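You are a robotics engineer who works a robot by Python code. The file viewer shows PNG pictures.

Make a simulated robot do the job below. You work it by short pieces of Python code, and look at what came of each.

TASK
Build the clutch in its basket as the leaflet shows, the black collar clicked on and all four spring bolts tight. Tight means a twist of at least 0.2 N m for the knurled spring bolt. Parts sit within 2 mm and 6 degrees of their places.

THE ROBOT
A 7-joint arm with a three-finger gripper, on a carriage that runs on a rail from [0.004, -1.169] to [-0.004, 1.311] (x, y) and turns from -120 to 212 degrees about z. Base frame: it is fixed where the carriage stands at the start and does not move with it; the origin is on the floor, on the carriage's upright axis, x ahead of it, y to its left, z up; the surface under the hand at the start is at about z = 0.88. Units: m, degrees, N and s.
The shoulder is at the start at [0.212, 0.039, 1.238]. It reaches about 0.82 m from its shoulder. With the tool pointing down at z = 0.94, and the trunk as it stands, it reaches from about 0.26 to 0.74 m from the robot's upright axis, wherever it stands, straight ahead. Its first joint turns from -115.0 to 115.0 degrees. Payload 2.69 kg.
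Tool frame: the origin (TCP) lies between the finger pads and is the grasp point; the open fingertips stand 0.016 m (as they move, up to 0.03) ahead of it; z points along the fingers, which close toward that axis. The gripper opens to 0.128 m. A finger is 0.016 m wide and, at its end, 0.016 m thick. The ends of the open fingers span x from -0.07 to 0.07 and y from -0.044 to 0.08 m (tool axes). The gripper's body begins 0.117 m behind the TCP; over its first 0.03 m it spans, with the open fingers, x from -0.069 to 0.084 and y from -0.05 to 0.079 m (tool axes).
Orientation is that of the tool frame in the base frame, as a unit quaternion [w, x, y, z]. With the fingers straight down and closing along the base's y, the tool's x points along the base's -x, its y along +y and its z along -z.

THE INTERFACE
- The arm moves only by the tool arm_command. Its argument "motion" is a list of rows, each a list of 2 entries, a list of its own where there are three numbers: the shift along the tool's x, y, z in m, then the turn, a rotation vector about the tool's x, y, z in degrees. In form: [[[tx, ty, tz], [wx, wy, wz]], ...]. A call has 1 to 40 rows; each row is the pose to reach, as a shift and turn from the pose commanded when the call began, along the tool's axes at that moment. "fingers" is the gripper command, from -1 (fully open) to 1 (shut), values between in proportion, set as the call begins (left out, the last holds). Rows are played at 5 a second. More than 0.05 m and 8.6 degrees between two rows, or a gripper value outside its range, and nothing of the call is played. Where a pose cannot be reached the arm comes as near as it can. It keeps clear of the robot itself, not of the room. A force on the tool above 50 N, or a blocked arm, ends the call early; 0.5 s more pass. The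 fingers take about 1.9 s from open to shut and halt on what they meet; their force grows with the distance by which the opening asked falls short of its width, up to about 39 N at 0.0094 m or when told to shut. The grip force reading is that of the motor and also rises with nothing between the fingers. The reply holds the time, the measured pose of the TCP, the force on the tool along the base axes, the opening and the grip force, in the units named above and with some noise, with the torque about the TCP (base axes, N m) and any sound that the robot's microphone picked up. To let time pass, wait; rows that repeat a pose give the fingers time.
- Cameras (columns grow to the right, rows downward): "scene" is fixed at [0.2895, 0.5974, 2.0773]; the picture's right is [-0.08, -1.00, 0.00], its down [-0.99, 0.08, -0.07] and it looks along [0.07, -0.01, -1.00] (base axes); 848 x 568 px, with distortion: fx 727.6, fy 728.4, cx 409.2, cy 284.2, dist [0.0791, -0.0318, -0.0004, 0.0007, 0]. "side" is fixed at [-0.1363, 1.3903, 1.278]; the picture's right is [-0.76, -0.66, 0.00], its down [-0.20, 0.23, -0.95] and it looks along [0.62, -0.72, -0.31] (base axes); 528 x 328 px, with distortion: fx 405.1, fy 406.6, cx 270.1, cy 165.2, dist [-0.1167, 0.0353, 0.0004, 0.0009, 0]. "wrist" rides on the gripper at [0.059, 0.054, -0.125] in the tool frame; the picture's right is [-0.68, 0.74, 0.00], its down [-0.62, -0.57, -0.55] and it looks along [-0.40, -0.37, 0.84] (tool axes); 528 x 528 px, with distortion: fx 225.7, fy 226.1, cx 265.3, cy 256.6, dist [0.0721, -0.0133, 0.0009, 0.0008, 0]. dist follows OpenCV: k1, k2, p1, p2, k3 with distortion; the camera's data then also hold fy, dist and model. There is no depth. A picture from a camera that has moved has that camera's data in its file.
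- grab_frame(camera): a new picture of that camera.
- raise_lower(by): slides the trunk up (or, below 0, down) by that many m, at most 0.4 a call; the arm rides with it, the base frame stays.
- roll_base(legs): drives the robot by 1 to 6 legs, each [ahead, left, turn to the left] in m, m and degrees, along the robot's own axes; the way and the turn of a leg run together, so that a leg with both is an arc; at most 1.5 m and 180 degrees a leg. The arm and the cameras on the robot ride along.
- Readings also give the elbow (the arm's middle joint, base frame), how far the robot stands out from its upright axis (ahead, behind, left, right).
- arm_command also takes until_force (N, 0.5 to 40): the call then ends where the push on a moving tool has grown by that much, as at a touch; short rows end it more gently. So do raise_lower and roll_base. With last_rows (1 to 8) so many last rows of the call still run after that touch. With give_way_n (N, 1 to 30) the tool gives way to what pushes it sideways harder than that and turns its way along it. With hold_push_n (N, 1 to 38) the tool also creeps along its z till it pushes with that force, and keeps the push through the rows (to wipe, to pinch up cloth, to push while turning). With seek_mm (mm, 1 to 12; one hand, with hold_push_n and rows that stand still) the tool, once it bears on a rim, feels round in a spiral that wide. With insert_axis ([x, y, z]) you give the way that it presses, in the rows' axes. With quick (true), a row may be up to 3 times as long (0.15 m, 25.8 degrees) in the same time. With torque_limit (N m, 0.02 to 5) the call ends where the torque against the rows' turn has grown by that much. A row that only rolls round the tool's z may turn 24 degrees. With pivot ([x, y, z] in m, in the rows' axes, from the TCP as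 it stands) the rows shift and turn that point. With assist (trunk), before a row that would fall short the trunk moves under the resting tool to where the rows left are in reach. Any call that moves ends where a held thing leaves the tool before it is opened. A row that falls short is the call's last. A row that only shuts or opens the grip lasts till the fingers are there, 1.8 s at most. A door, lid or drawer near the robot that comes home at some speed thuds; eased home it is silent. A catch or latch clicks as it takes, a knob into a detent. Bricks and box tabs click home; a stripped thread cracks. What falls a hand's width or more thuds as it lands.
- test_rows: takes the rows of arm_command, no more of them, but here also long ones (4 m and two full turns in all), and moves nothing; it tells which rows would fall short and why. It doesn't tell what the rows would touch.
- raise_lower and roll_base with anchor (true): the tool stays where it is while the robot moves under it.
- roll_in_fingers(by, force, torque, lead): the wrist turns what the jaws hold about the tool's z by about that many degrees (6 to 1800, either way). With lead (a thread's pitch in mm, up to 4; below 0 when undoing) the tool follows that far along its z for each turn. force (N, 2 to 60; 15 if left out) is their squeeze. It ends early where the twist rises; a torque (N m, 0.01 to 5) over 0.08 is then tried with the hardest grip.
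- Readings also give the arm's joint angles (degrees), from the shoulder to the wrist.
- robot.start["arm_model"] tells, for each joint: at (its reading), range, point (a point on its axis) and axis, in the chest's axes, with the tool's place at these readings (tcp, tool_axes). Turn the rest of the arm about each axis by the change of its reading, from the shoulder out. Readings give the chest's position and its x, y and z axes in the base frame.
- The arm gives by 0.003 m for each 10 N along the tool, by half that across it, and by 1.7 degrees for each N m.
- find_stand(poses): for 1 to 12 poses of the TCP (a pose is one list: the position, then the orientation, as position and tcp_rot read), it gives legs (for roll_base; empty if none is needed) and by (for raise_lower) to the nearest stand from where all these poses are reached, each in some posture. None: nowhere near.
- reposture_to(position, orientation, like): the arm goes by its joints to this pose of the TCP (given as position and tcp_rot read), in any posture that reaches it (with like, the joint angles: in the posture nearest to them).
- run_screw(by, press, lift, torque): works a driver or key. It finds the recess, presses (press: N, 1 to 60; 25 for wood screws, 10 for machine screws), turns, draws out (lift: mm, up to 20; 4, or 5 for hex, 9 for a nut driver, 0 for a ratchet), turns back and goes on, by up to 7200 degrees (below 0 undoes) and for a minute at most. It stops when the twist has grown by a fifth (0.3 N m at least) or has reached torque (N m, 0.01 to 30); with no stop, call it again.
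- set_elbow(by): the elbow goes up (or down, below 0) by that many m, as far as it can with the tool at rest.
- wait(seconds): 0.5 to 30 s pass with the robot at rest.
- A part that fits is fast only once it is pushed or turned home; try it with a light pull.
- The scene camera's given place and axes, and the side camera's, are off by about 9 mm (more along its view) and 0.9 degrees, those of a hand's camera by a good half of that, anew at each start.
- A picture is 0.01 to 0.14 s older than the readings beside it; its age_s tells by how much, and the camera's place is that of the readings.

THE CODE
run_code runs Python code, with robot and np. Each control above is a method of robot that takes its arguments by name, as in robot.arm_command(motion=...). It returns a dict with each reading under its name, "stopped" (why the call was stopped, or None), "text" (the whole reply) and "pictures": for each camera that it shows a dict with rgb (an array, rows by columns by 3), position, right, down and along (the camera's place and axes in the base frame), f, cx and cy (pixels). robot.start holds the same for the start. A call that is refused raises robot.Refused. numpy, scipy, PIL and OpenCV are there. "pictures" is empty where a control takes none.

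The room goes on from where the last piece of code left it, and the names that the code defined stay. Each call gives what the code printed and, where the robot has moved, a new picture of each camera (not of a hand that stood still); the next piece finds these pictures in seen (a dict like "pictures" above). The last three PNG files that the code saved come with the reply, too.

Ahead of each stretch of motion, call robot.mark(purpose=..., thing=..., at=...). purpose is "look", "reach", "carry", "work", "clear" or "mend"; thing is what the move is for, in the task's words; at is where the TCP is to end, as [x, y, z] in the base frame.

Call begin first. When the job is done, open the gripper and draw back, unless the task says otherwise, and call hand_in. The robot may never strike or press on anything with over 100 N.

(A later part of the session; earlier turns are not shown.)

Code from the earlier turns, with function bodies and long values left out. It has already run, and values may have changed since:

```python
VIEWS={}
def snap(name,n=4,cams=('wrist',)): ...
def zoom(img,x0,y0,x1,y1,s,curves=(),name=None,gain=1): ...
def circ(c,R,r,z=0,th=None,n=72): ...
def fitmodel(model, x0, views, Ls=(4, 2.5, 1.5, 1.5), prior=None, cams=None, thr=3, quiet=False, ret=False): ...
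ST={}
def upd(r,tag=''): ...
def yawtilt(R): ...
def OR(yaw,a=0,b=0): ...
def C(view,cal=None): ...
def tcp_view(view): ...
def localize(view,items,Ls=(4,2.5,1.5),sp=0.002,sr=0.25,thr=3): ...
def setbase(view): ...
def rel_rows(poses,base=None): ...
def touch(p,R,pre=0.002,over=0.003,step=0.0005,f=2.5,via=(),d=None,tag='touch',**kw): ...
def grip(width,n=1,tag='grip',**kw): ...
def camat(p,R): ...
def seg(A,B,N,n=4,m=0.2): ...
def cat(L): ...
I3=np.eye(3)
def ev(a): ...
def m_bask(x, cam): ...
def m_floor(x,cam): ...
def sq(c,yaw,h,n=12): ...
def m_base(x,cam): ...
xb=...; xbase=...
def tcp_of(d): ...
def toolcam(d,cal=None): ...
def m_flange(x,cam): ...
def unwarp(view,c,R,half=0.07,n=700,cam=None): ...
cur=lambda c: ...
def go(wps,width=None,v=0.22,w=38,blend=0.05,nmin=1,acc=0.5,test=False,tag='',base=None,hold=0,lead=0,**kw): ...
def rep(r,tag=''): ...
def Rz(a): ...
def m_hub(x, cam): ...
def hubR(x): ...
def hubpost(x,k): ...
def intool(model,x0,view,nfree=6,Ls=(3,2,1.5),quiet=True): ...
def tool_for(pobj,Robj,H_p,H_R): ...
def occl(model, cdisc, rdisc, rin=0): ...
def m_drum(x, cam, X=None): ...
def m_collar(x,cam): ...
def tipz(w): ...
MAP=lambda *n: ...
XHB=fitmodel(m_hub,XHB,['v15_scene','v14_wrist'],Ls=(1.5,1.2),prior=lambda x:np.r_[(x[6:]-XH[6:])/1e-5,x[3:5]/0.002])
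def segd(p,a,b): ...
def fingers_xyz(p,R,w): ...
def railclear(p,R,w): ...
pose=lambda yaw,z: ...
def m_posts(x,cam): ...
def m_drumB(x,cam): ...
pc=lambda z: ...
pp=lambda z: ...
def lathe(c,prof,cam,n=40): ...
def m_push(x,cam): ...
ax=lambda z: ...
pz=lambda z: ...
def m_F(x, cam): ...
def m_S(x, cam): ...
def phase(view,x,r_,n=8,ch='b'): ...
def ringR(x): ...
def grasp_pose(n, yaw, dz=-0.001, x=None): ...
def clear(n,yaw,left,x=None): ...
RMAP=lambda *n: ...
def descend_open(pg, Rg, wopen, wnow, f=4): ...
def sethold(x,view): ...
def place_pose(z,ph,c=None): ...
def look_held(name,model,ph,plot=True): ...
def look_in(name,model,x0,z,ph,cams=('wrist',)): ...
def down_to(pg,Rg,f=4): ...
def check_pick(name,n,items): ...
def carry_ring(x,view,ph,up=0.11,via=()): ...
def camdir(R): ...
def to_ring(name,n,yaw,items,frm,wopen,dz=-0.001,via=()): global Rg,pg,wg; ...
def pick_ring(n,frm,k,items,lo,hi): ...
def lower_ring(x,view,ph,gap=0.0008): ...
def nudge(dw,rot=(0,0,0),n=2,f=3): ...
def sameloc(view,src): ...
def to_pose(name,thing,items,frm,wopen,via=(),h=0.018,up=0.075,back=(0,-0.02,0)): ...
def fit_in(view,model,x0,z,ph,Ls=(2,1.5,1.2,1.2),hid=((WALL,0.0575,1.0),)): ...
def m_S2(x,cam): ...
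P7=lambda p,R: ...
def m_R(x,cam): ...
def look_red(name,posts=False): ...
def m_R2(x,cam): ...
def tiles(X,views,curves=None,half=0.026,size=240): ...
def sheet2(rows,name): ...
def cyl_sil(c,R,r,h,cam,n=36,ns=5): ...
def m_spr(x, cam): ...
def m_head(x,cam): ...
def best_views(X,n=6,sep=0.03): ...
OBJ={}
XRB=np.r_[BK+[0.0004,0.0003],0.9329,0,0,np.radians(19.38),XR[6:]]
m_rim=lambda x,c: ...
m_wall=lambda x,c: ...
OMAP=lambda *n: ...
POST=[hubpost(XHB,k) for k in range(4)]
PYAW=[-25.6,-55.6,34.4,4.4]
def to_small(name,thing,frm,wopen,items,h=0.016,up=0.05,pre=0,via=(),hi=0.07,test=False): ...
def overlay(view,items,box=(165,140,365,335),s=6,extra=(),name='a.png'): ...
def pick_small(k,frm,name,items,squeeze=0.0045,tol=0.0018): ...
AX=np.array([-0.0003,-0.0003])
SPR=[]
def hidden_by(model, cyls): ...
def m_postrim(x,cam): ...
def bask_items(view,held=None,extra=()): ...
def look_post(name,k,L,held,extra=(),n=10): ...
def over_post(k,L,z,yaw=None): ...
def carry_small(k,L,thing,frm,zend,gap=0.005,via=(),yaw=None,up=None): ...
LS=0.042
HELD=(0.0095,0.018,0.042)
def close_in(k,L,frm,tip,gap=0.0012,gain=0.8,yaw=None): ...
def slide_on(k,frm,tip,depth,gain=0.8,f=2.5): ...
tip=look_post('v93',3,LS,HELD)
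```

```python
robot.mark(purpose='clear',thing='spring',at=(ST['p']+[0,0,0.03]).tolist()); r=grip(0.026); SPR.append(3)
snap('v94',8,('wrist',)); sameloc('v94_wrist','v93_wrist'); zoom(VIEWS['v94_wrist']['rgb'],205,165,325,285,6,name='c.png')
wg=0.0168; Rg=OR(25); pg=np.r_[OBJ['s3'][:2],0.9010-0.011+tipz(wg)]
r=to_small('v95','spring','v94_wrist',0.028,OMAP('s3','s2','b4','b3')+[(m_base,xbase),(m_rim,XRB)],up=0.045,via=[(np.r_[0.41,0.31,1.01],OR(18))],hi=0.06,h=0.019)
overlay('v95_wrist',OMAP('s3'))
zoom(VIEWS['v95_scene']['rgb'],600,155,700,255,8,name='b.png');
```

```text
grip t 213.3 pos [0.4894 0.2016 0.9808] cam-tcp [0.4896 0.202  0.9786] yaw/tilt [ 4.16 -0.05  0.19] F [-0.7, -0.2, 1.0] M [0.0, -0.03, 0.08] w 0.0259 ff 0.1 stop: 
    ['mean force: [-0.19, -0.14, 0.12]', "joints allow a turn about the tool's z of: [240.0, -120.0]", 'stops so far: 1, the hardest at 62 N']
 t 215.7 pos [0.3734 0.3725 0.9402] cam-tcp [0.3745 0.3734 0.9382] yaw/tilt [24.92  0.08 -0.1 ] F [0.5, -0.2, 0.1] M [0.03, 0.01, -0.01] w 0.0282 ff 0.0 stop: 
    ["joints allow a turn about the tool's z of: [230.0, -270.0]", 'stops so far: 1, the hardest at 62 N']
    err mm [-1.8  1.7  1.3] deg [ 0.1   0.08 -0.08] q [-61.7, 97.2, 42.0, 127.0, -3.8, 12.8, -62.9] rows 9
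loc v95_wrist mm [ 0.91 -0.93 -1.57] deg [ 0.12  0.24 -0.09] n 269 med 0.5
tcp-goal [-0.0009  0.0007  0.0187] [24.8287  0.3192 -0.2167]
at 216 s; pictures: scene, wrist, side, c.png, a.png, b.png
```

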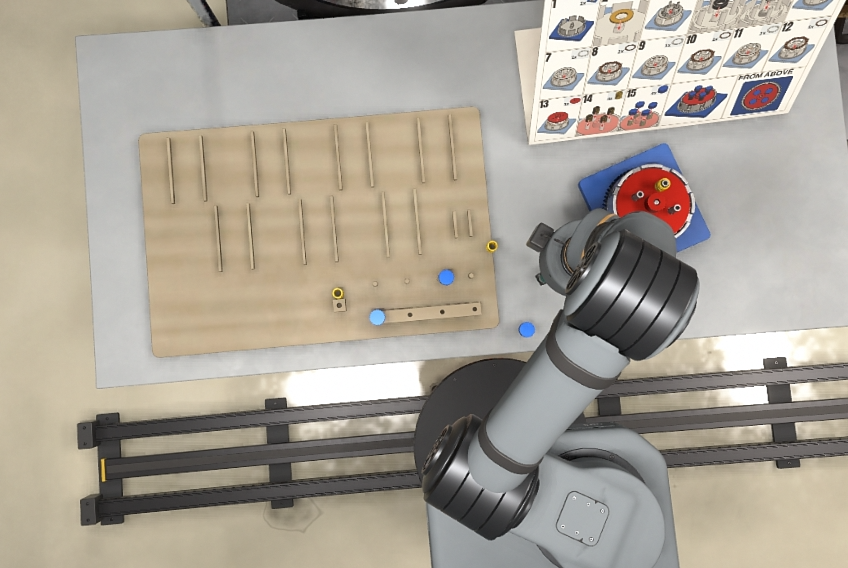

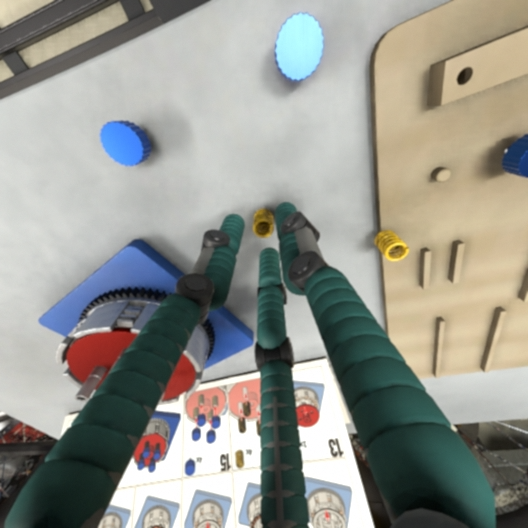

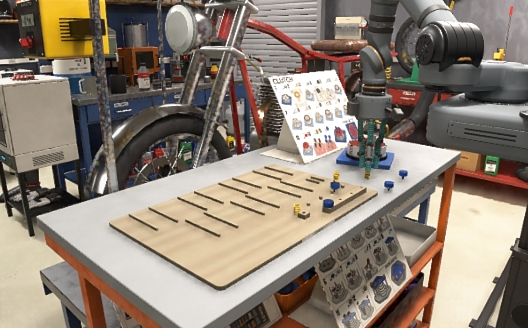

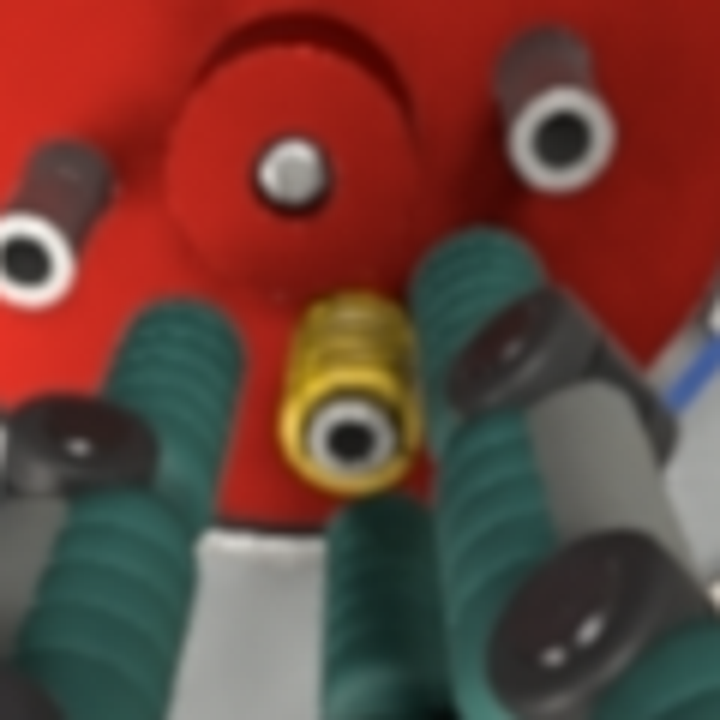

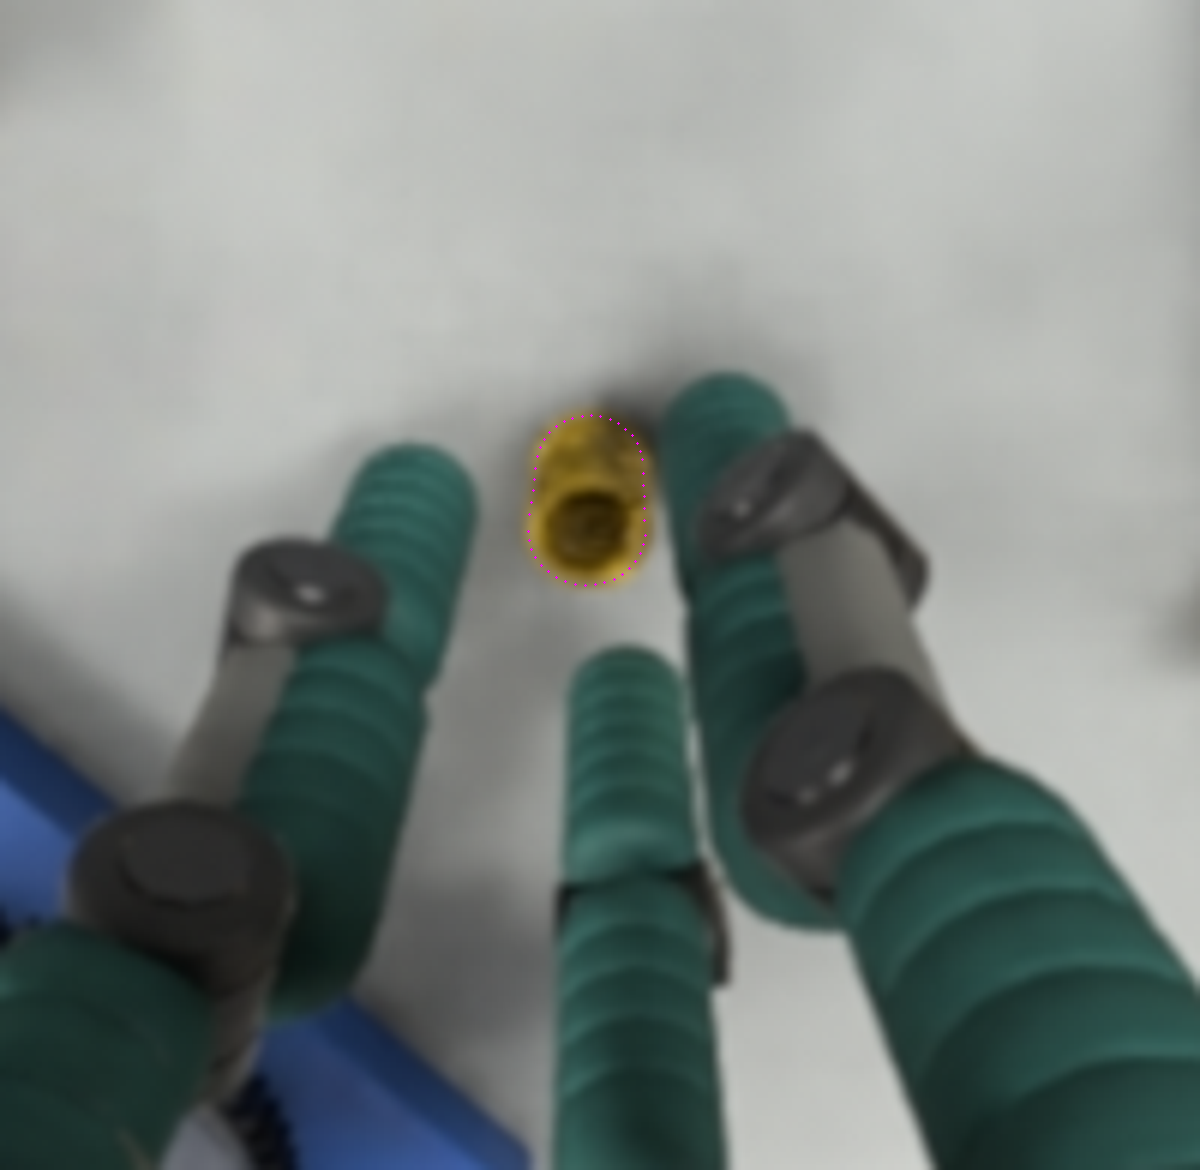

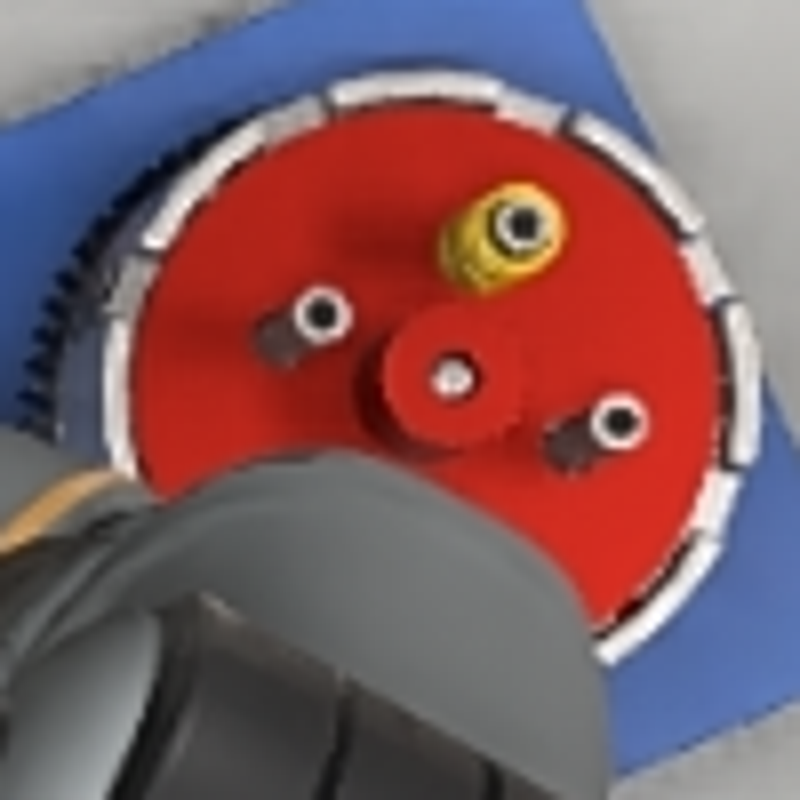

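```python
def pick_small(k,frm,name,items,squeeze=0.0045,tol=0.0018,ztol=0.003):
    setbase(frm); r=down_to(pg,Rg,f=2.5)
    v=name+'a_wrist'; snap(name+'a',8,('wrist',)); localize(v,items); p,R=tcp_view(v); print('tcp-goal mm',np.round((p-pg)*1000,1),np.round(yawtilt(R),2))
    if r['stopped'] or np.hypot(*(p-pg)[:2])>tol or abs((p-pg)[2])>ztol: print('NOT GRIPPED'); overlay(v,OMAP(k)); return None
    r=grip(wg-squeeze); v2=name+'_wrist'; snap(name,8,('wrist',)); sameloc(v2,v); p,R=tcp_view(v2)
    xo=np.r_[p+R@np.r_[AX,p[2]-OBJ[k][2]],OBJ[k][3:]]
    overlay(v2,[(OMAP(k)[0][0],xo)],box=(215,175,315,275),s=10); print('top in tool z',p[2]-OBJ[k][2],'tcp z',p[2]); return r
r=pick_small('s3','v95_wrist','v96',OMAP('s3','s2','b4','b3')+[(m_base,xbase),(m_rim,XRB)])
```

```text
t 217.0 pos [0.3754 0.3714 0.9213] cam-tcp [0.3759 0.3715 0.9192] yaw/tilt [25.28 -0.31 -0.16] F [0.8, -0.3, 0.3] M [-0.02, 0.01, 0.03] w 0.0282 ff 0.0 stop: 
    ["joints allow a turn about the tool's z of: [360.0, -270.0]", 'stops so far: 1, the hardest at 62 N']
loc v96a_wrist mm [ 1.17 -0.34  0.05] deg [0.2  0.31 0.04] n 258 med 0.44
tcp-goal mm [ 0.8 -0.6  1.3] [25.32  0.   -0.36]
grip t 217.7 pos [0.375  0.3715 0.9225] cam-tcp [0.3761 0.3712 0.9211] yaw/tilt [25.29 -0.42  0.35] F [-0.1, 0.2, 0.1] M [0.03, -0.03, -0.02] w 0.0167 ff 14.8 stop: 
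    ['mean force: [-0.18, -0.08, -0.14]', "joints allow a turn about the tool's z of: [360.0, -270.0]", 'stops so far: 1, the hardest at 62 N']
top in tool z 0.019924766742707822 tcp z 0.9211588547584464
at 218 s; pictures: scene, wrist, side, a.png
```

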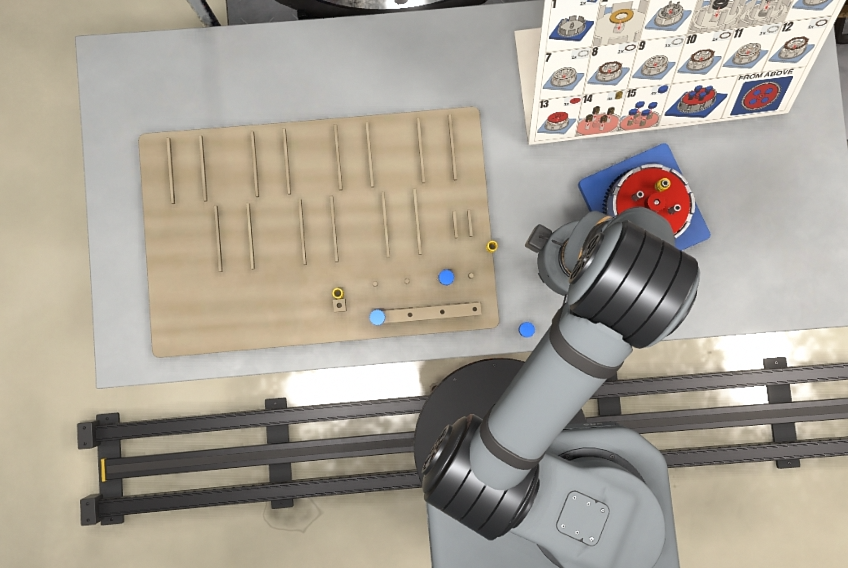

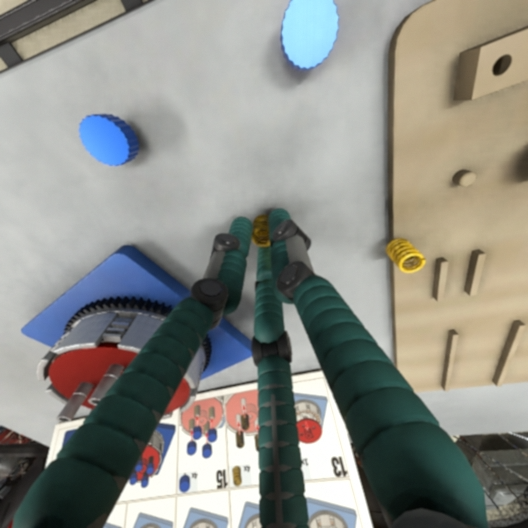

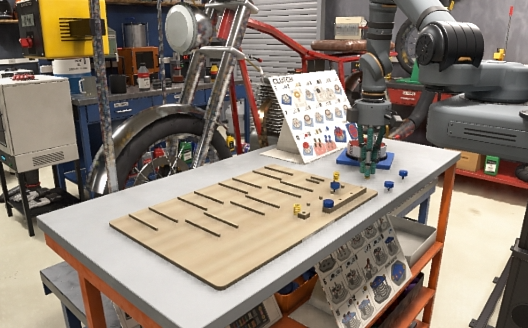

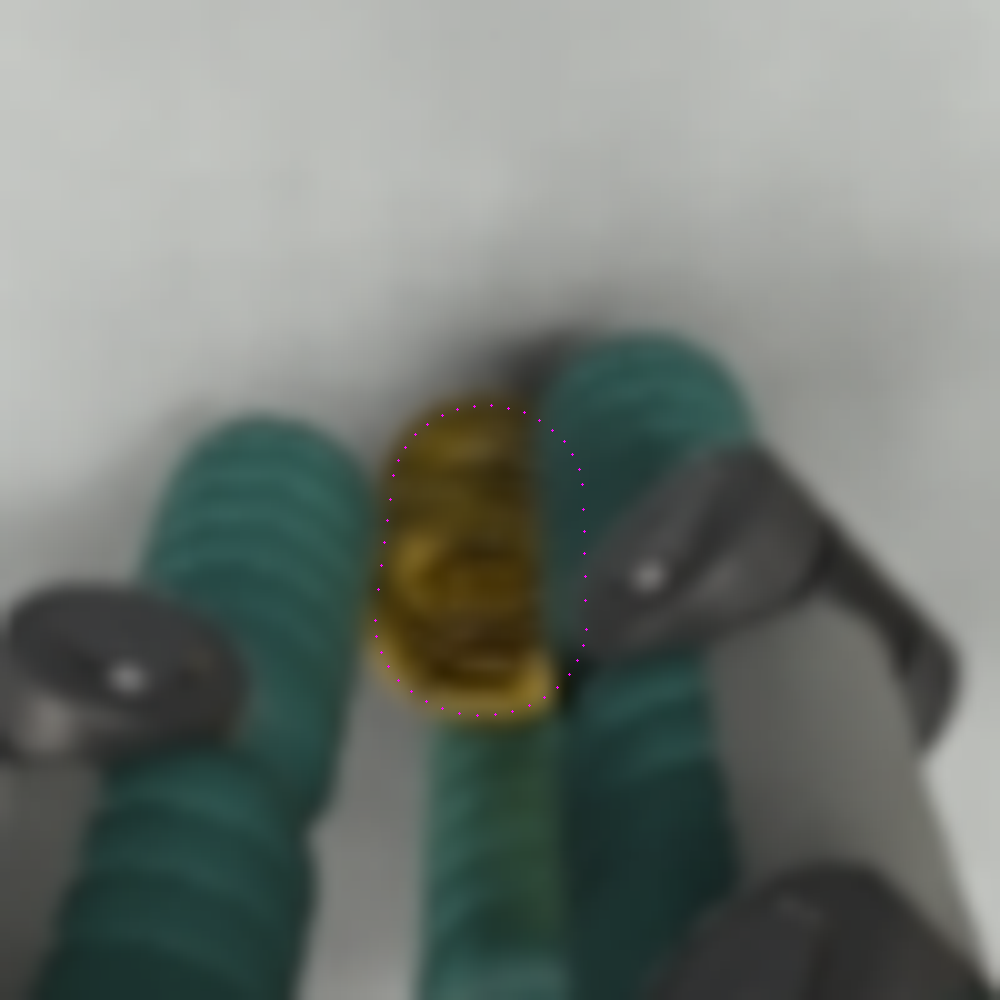

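```python
LS=0.044; HELD=(0.0095,0.018,0.044)
r=carry_small(2,LS,'spring','v96_wrist',0.933); tip=look_post('v97',2,LS,HELD)
if np.hypot(*(tip-POST[2])[:2])<0.005: r=close_in(2,LS,'v97_wrist',tip,gain=0.65); tip=look_post('v98',2,LS,HELD)
```

```text
t 220.1 pos [0.4502 0.1885 1.0077] cam-tcp [0.4496 0.1889 1.008 ] yaw/tilt [34.4  -0.33  0.04] F [0.5, 0.8, -0.4] M [-0.01, 0.01, -0.02] w 0.0167 ff 15.5 stop: 
    ["joints allow a turn about the tool's z of: [270.0, -80.0]", 'stops so far: 1, the hardest at 62 N']
    err mm [-2.   1.4  0.3] deg [-0.04 -0.33 -0.  ] q [-32.4, 82.0, 42.3, 97.8, -11.9, 46.1, -95.9] rows 10
loc v97_wrist mm [ 0.4  -1.41 -2.9 ] deg [ 0.07 -0.22 -0.03] n 218 med 0.23
tcp [0.45   0.1875 1.0051] [34.37 -0.55 -0.03] | end off post mm [-1.18  0.04  2.39]
 t 221.1 pos [0.4498 0.189  1.0082] cam-tcp [0.4498 0.1885 1.005 ] yaw/tilt [34.32 -0.3   0.01] F [-0.3, 0.9, 0.1] M [-0.01, -0.02, 0.03] w 0.0167 ff 14.8 stop: 
    ["joints allow a turn about the tool's z of: [270.0, -80.0]", 'stops so far: 1, the hardest at 62 N']
loc v98_wrist mm [ 1.15 -0.94 -0.86] deg [ 0.07 -0.18 -0.01] n 217 med 0.22
tcp [0.451  0.1876 1.0042] [34.3  -0.48 -0.06] | end off post mm [-0.27  0.09  1.48]
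at 221 s; pictures: scene, wrist, side, a.png
```

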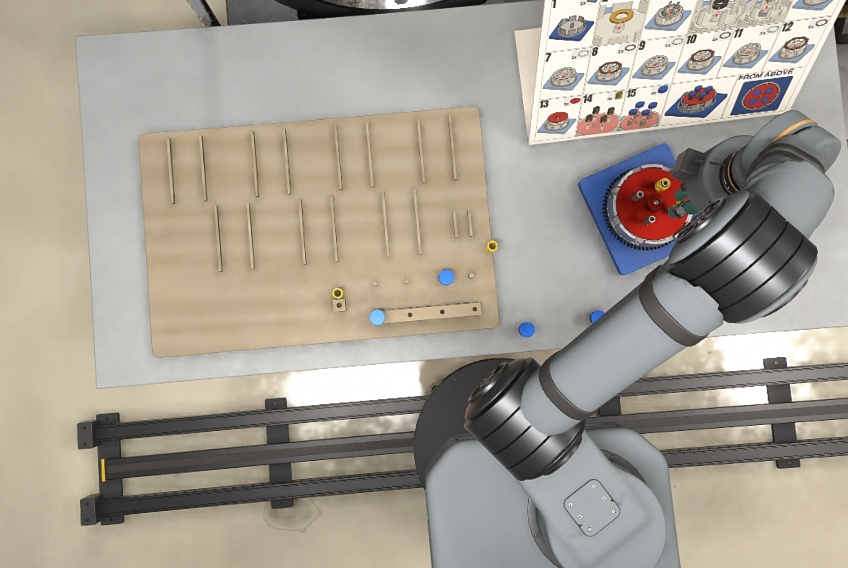

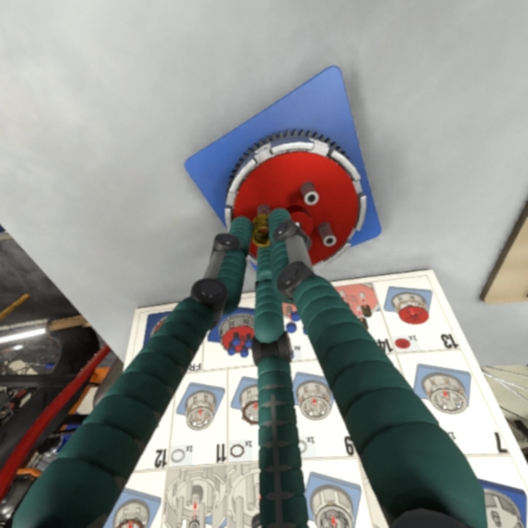

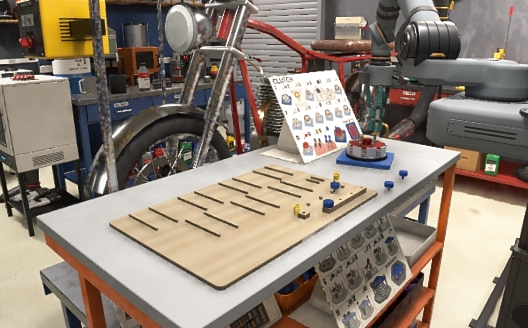

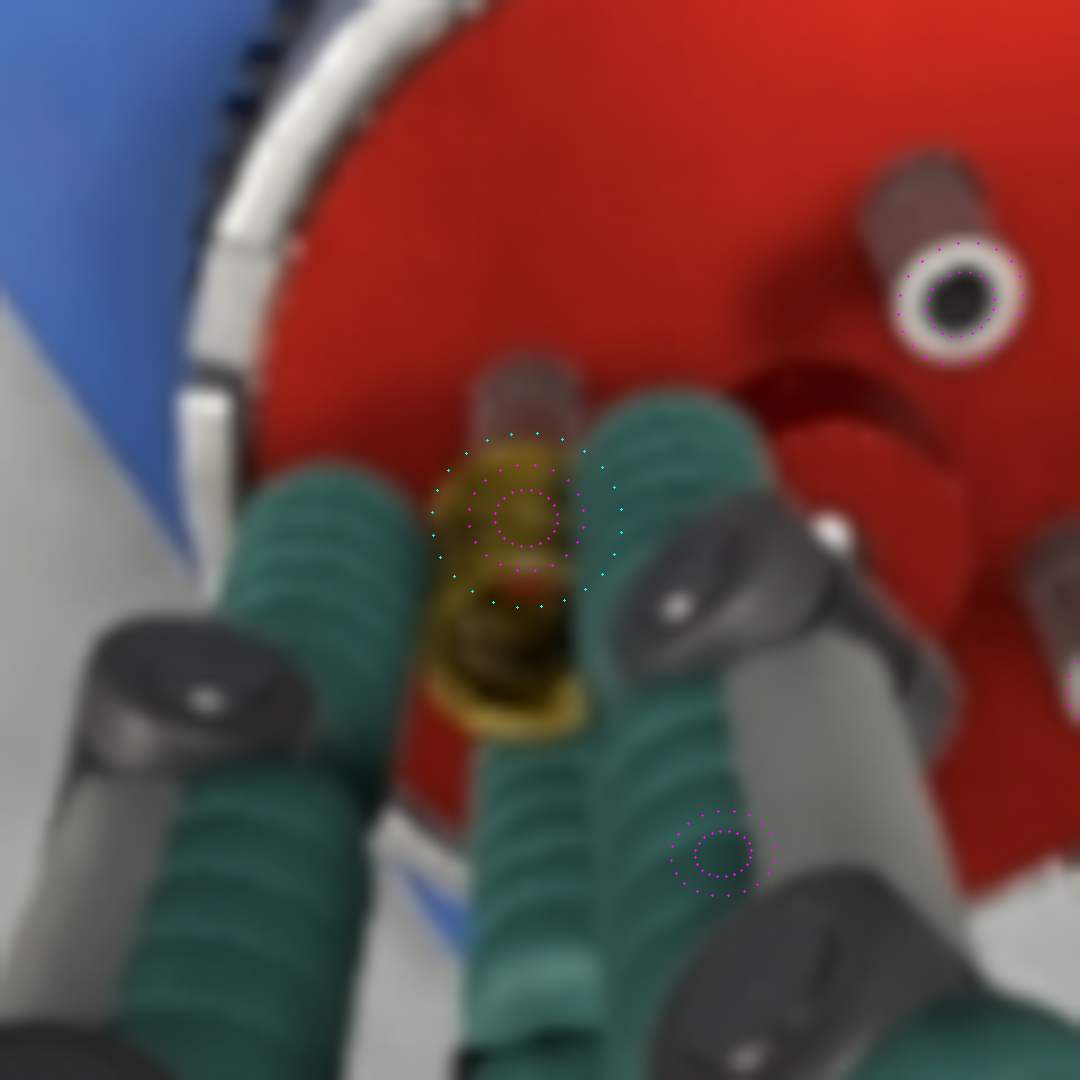

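```python
r=slide_on(2,'v98_wrist',tip,0.0262,gain=0.3); tip=look_post('v99',2,LS,HELD)
```

```text
t 224.2 pos [0.4504 0.1874 0.9802] cam-tcp [0.4505 0.1878 0.9796] yaw/tilt [34.3  -0.37  0.07] F [0.4, -0.4, 0.6] M [0.03, 0.03, -0.04] w 0.0167 ff 14.9 stop: stopped in row 12: the force on the tool changed by as much 
    ["joints allow a turn about the tool's z of: [270.0, -80.0]", 'stops so far: 1, the hardest at 62 N']
loc v99_wrist mm [ 0.47 -0.65 -3.02] deg [ 0.09 -0.14  0.  ] n 212 med 0.3
tcp [0.4509 0.1872 0.9766] [34.3  -0.51 -0.02] | end off post mm [ -0.26  -0.31 -26.06]
at 224 s; pictures: scene, wrist, side, a.png
```

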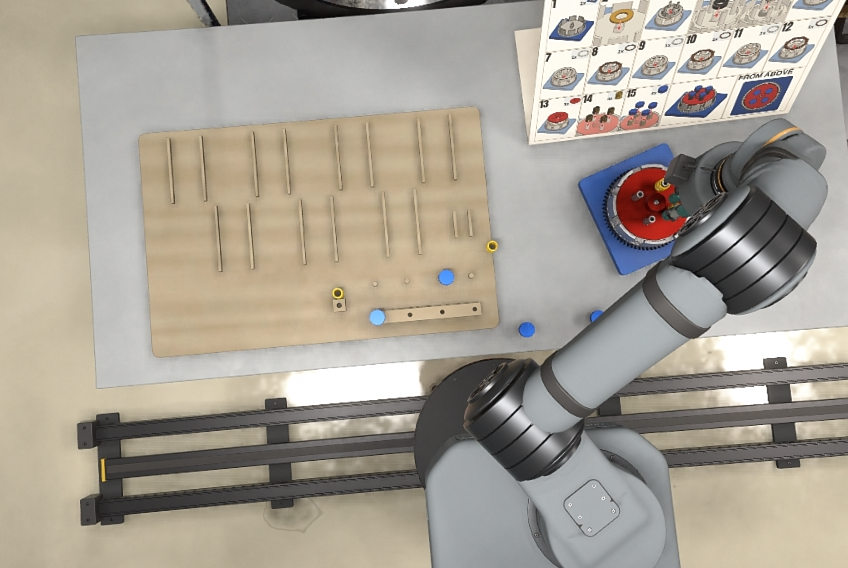

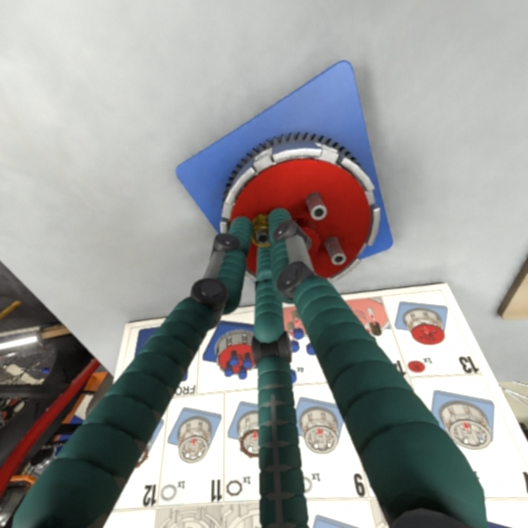

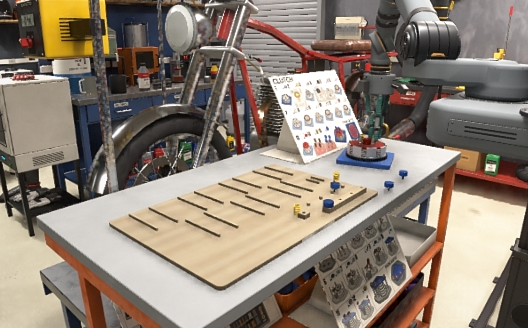

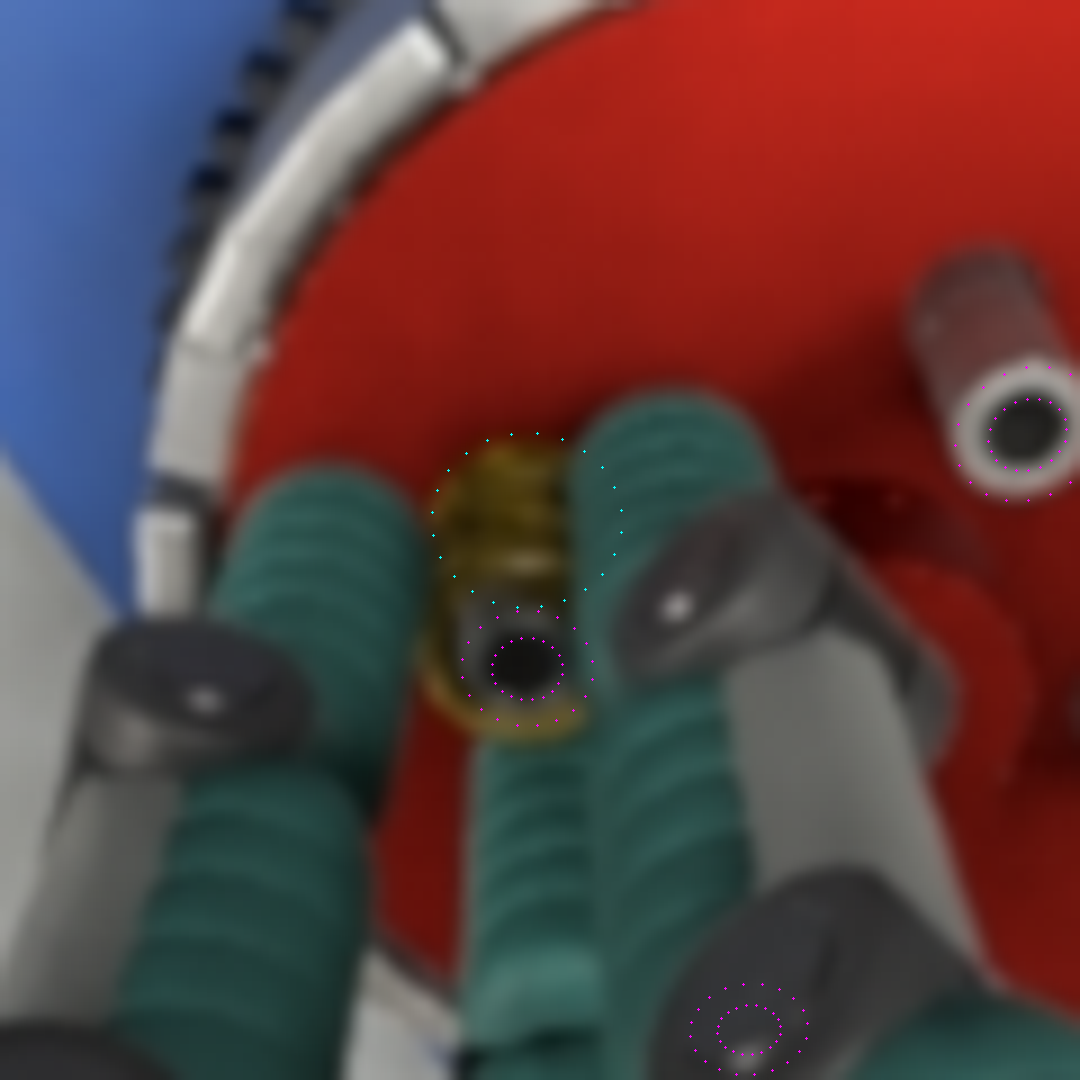

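```python
robot.mark(purpose='clear',thing='spring',at=(ST['p']+[0,0,0.03]).tolist()); r=grip(0.026); SPR.append(2)
def refit(k,views,r0=None):
    mod=OMAP(k)[0][0]; x0=OBJ[k].copy(); rr=0.0082 if k[0]=='s' else 0.0118
    x=fitmodel(mod,x0,views,Ls=(2.5,1.5,1.2),prior=lambda x:np.r_[x[3:5]/0.005,(x[5]-rr)/0.0002,(x[6]-(0.021 if k[0]=='s' else 0.0115))/0.0005],quiet=True); print(k,np.round(x,4),np.round((x-x0)[:3]*1000,1)); OBJ[k]=x
refit('s2',['v53_wrist','v95_wrist','v96a_wrist','v17_wrist','v81_scene','v81_side'])
refit('b3',['v95_wrist','v96a_wrist','v27_wrist','v81_scene','v81_side']); refit('b4',['v95_wrist','v96a_wrist','v27_wrist','v29_wrist','v81_scene','v81_side'])
wg=0.0168; Rg=OR(-10); pg=np.r_[OBJ['s2'][:2]+[0,0.0003],0.9090-0.011+tipz(wg)]
r=to_small('v100','spring','v99_wrist',0.028,OMAP('s2','b2','b3','b1')+[(m_base,xbase)],up=0.045,via=[(np.r_[0.435,0.36,1.01],OR(5))],hi=0.06,h=0.019)
overlay('v100_wrist',OMAP('s2'))
zoom(VIEWS['v100_scene']['rgb'],600,155,700,255,8,name='b.png');
```

```text
grip t 224.7 pos [0.4504 0.1874 0.9802] cam-tcp [0.4505 0.1879 0.9795] yaw/tilt [34.3  -0.38  0.07] F [0.3, 0.1, 0.4] M [-0.02, 0.0, -0.01] w 0.0261 ff 0.0 stop: 
    ['mean force: [0.13, 0.1, 0.25]', "joints allow a turn about the tool's z of: [270.0, -80.0]", 'stops so far: 1, the hardest at 62 N']
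s2 [0.424  0.465  0.9092 0.0351 0.015  0.0081 0.0212] [ 0.4 -0.1  0.4]
b3 [0.2866 0.4213 0.9017 0.0745 0.0168 0.0118 0.0103] [0.7 0.6 1.8]
b4 [0.2958 0.3057 0.8996 0.0179 0.0126 0.0119 0.0116] [-1.1  0.6 -0.8]
 t 227.4 pos [0.422  0.4663 0.9475] cam-tcp [0.4215 0.4669 0.9463] yaw/tilt [-9.97  0.2   0.  ] F [0.5, 0.3, 0.1] M [-0.05, -0.03, -0.02] w 0.0276 ff 0.1 stop: 
    ["joints allow a turn about the tool's z of: [180.0, -340.0]", 'stops so far: 1, the hardest at 62 N']
    err mm [-2.5  1.6  1.4] deg [-0.    0.2   0.03] q [-71.6, 87.4, 44.0, 118.2, -5.5, 21.0, -10.9] rows 11
loc v100_wrist mm [ 2.39 -0.59 -0.54] deg [0.14 0.44 0.11] n 201 med 0.28
tcp-goal [-0.0001  0.001   0.0198] [-9.8508  0.6487 -0.1311]
at 227 s; pictures: scene, wrist, side, a.png, b.png
```

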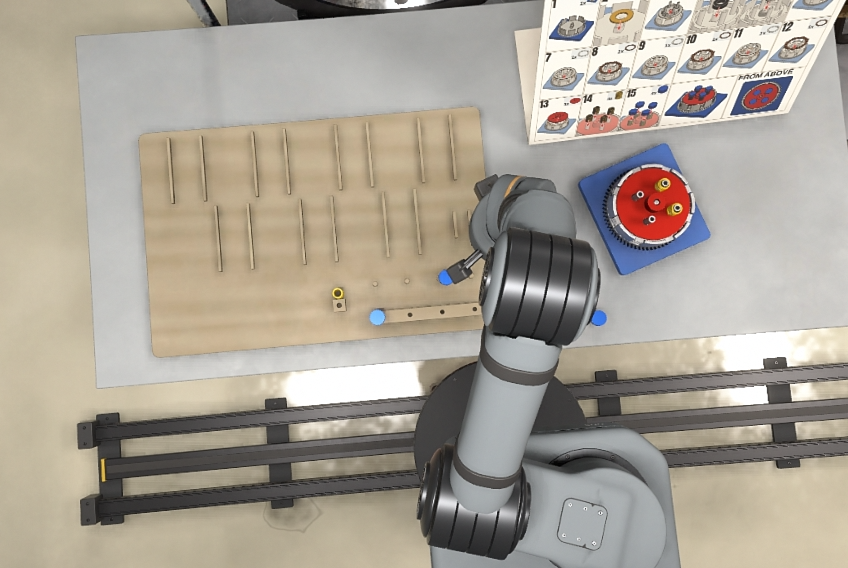

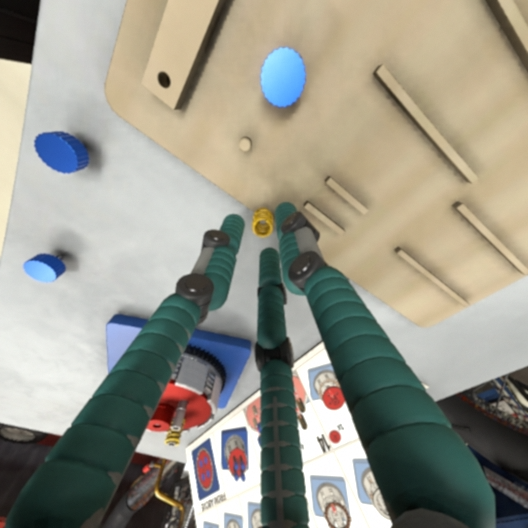

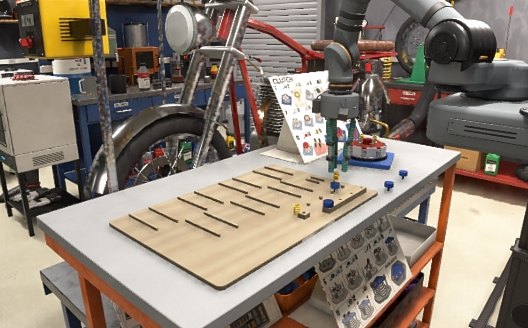

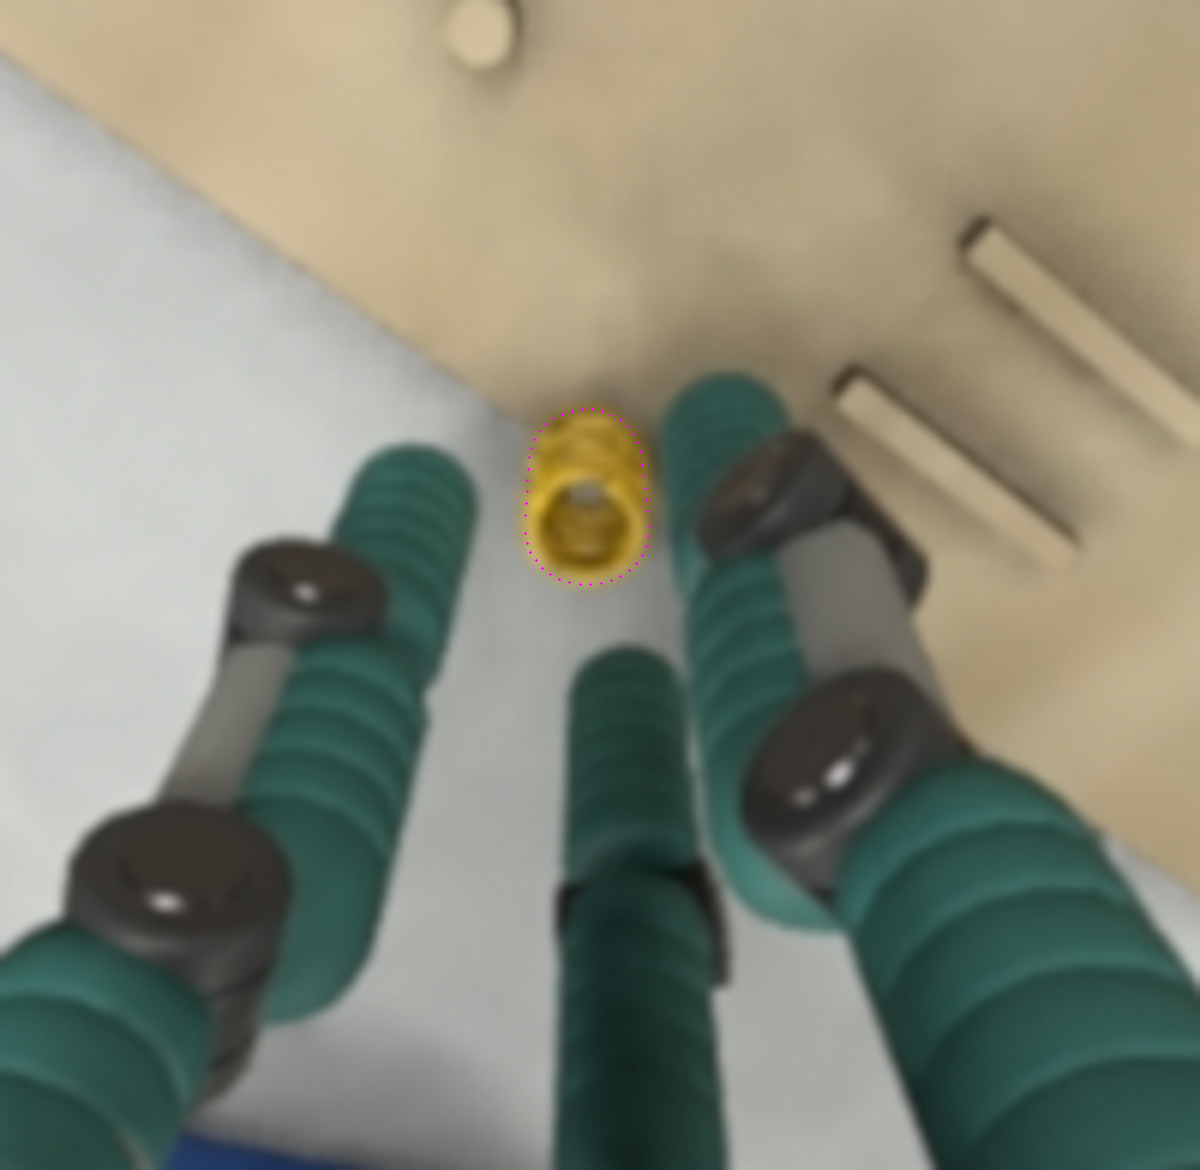

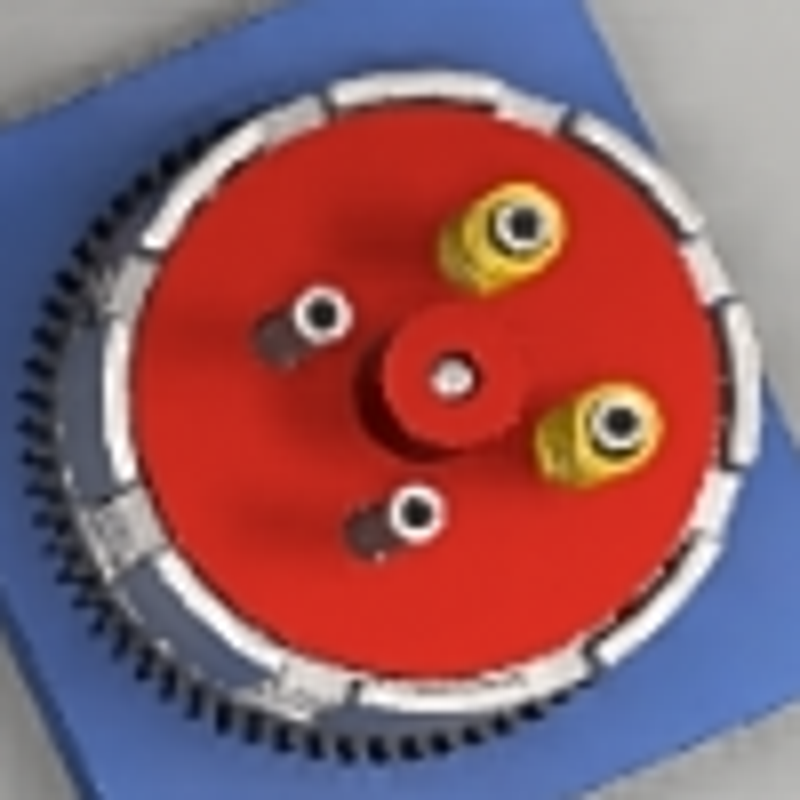

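```python
localize('v100_wrist',OMAP('s2','b2','b3','b1')+[(m_base,xbase)],sr=0.08); p,R=tcp_view('v100_wrist'); print(p-pg,yawtilt(R))
_loc=localize
def localize(view,items,Ls=(4,2.5,1.5),sp=0.002,sr=0.12,thr=3): return _loc(view,items,Ls,sp,sr,thr)
r=pick_small('s2','v100_wrist','v101',OMAP('s2','b2','b3','b1')+[(m_base,xbase)])
```

```text
loc v100_wrist mm [ 2.47 -0.53 -0.75] deg [0.04 0.51 0.1 ] n 202 med 0.31
[-0.      0.0011  0.0196] [-9.8667  0.7127 -0.0308]
 t 228.9 pos [0.4226 0.4647 0.9292] cam-tcp [0.4229 0.4655 0.9272] yaw/tilt [-9.87 -0.24 -0.11] F [1.2, 0.3, 0.7] M [0.01, -0.01, 0.0] w 0.0276 ff 0.0 stop: 
    ["joints allow a turn about the tool's z of: [180.0, -330.0]", 'stops so far: 1, the hardest at 62 N']
loc v101a_wrist mm [ 1.1  -0.67 -0.  ] deg [0.02 0.26 0.05] n 190 med 0.37
tcp-goal mm [-0.  -0.4  1.2] [-9.82  0.02 -0.13]
grip t 229.7 pos [0.4226 0.4647 0.9292] cam-tcp [0.4229 0.4655 0.9272] yaw/tilt [-9.88 -0.25 -0.11] F [1.1, 0.0, -0.1] M [-0.01, 0.01, 0.0] w 0.0172 ff 14.4 stop: 
    ['mean force: [0.12, -0.18, -0.1]', "joints allow a turn about the tool's z of: [180.0, -330.0]", 'stops so far: 1, the hardest at 62 N']
top in tool z 0.017989757665575867 tcp z 0.9271877621872163
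at 230 s; pictures: scene, wrist, side, a.png
```

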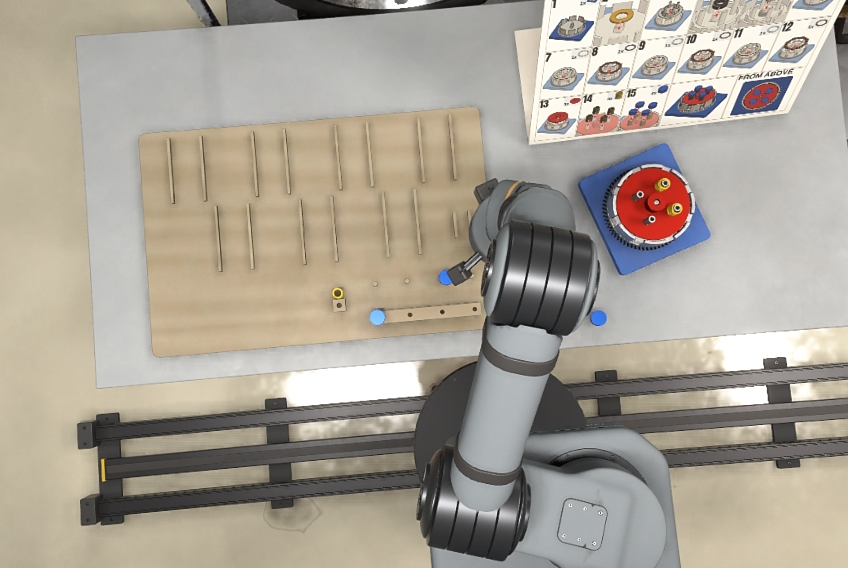

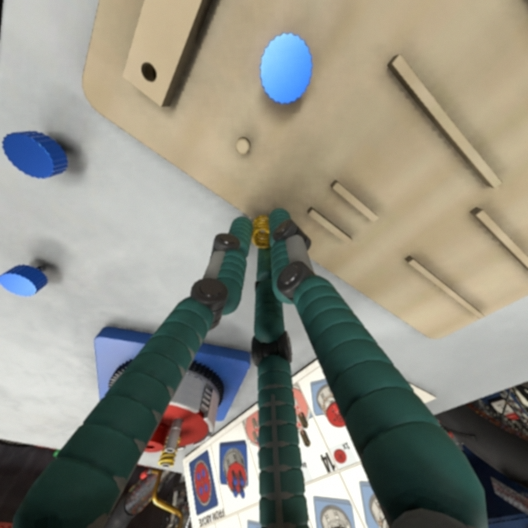

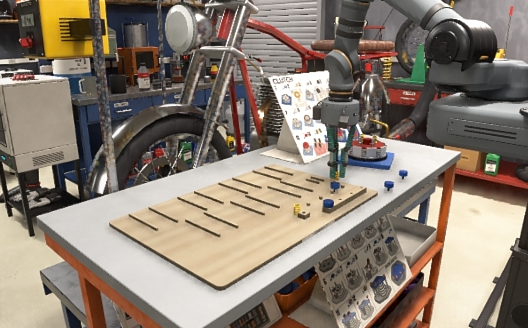

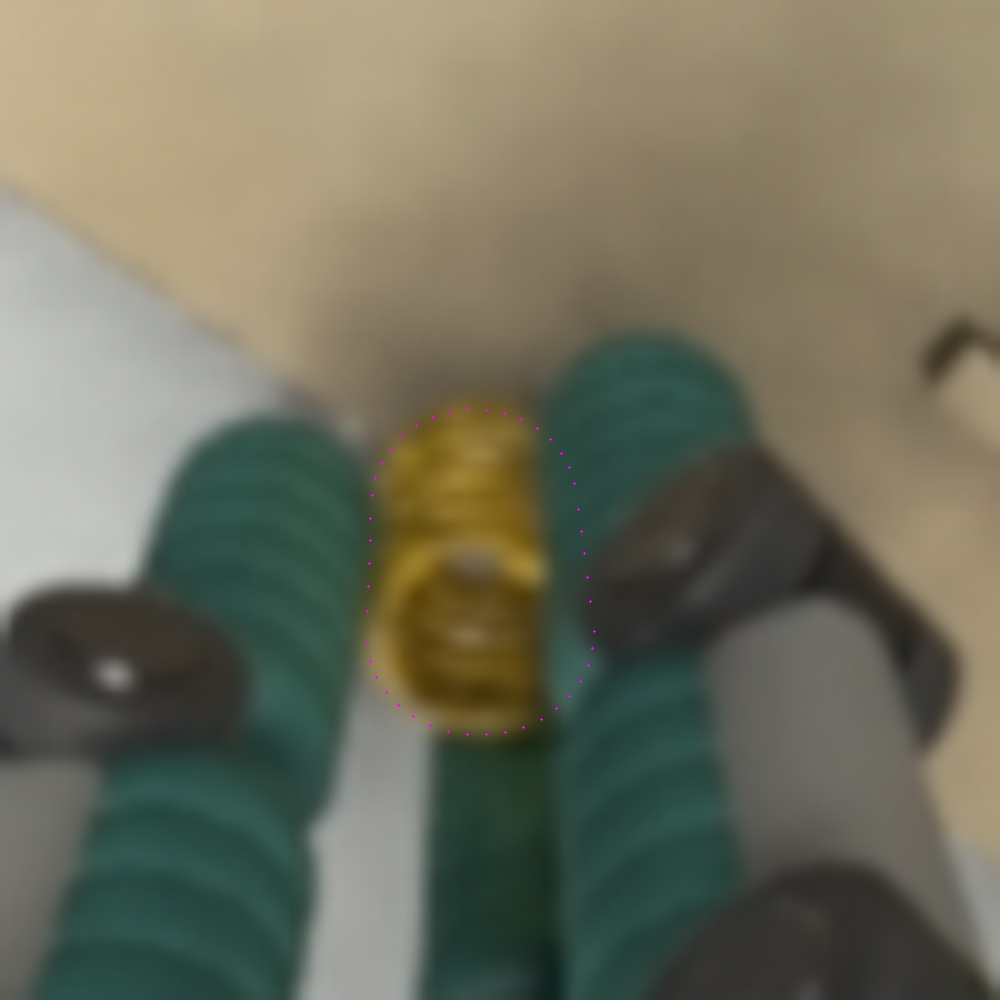

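```python
LS=0.042; HELD=(0.0095,0.016,0.042)
r=carry_small(0,LS,'spring','v101_wrist',0.933,gap=0.006); tip=look_post('v102',0,LS,HELD)
if np.hypot(*(tip-POST[0])[:2])<0.005: r=close_in(0,LS,'v102_wrist',tip,gain=0.65); tip=look_post('v103',0,LS,HELD)
```

```text
t 232.3 pos [0.475  0.2413 1.0092] cam-tcp [0.4753 0.2415 1.0089] yaw/tilt [-25.71  -0.67   0.39] F [-0.6, -0.2, -0.9] M [0.02, 0.0, 0.02] w 0.0172 ff 14.7 stop: 
    ["joints allow a turn about the tool's z of: [200.0, -150.0]", 'stops so far: 1, the hardest at 62 N']
    err mm [-1.9  0.6  2.3] deg [-0.38 -0.67 -0.11] q [-40.1, 82.3, 42.1, 98.0, -11.7, 45.7, -28.3] rows 11
loc v102_wrist mm [ 0.53 -0.48 -2.31] deg [ 0.09 -0.02  0.02] n 209 med 0.2
tcp [0.4758 0.241  1.0066] [-25.7   -0.69   0.29] | end off post mm [-0.86 -0.06  6.03]
 t 233.5 pos [0.4754 0.2408 1.0053] cam-tcp [0.4766 0.2419 1.0026] yaw/tilt [-25.66  -0.74   0.43] F [0.2, 0.6, -0.2] M [-0.01, -0.02, 0.03] w 0.0172 ff 14.8 stop: 
    ["joints allow a turn about the tool's z of: [200.0, -150.0]", 'stops so far: 1, the hardest at 62 N']
loc v103_wrist mm [ 0.07 -0.87 -0.98] deg [0.13 0.01 0.02] n 210 med 0.2
tcp [0.4767 0.241  1.0016] [-25.64  -0.74   0.3 ] | end off post mm [ 0.05 -0.01  1.06]
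at 234 s; pictures: scene, wrist, side, a.png
```

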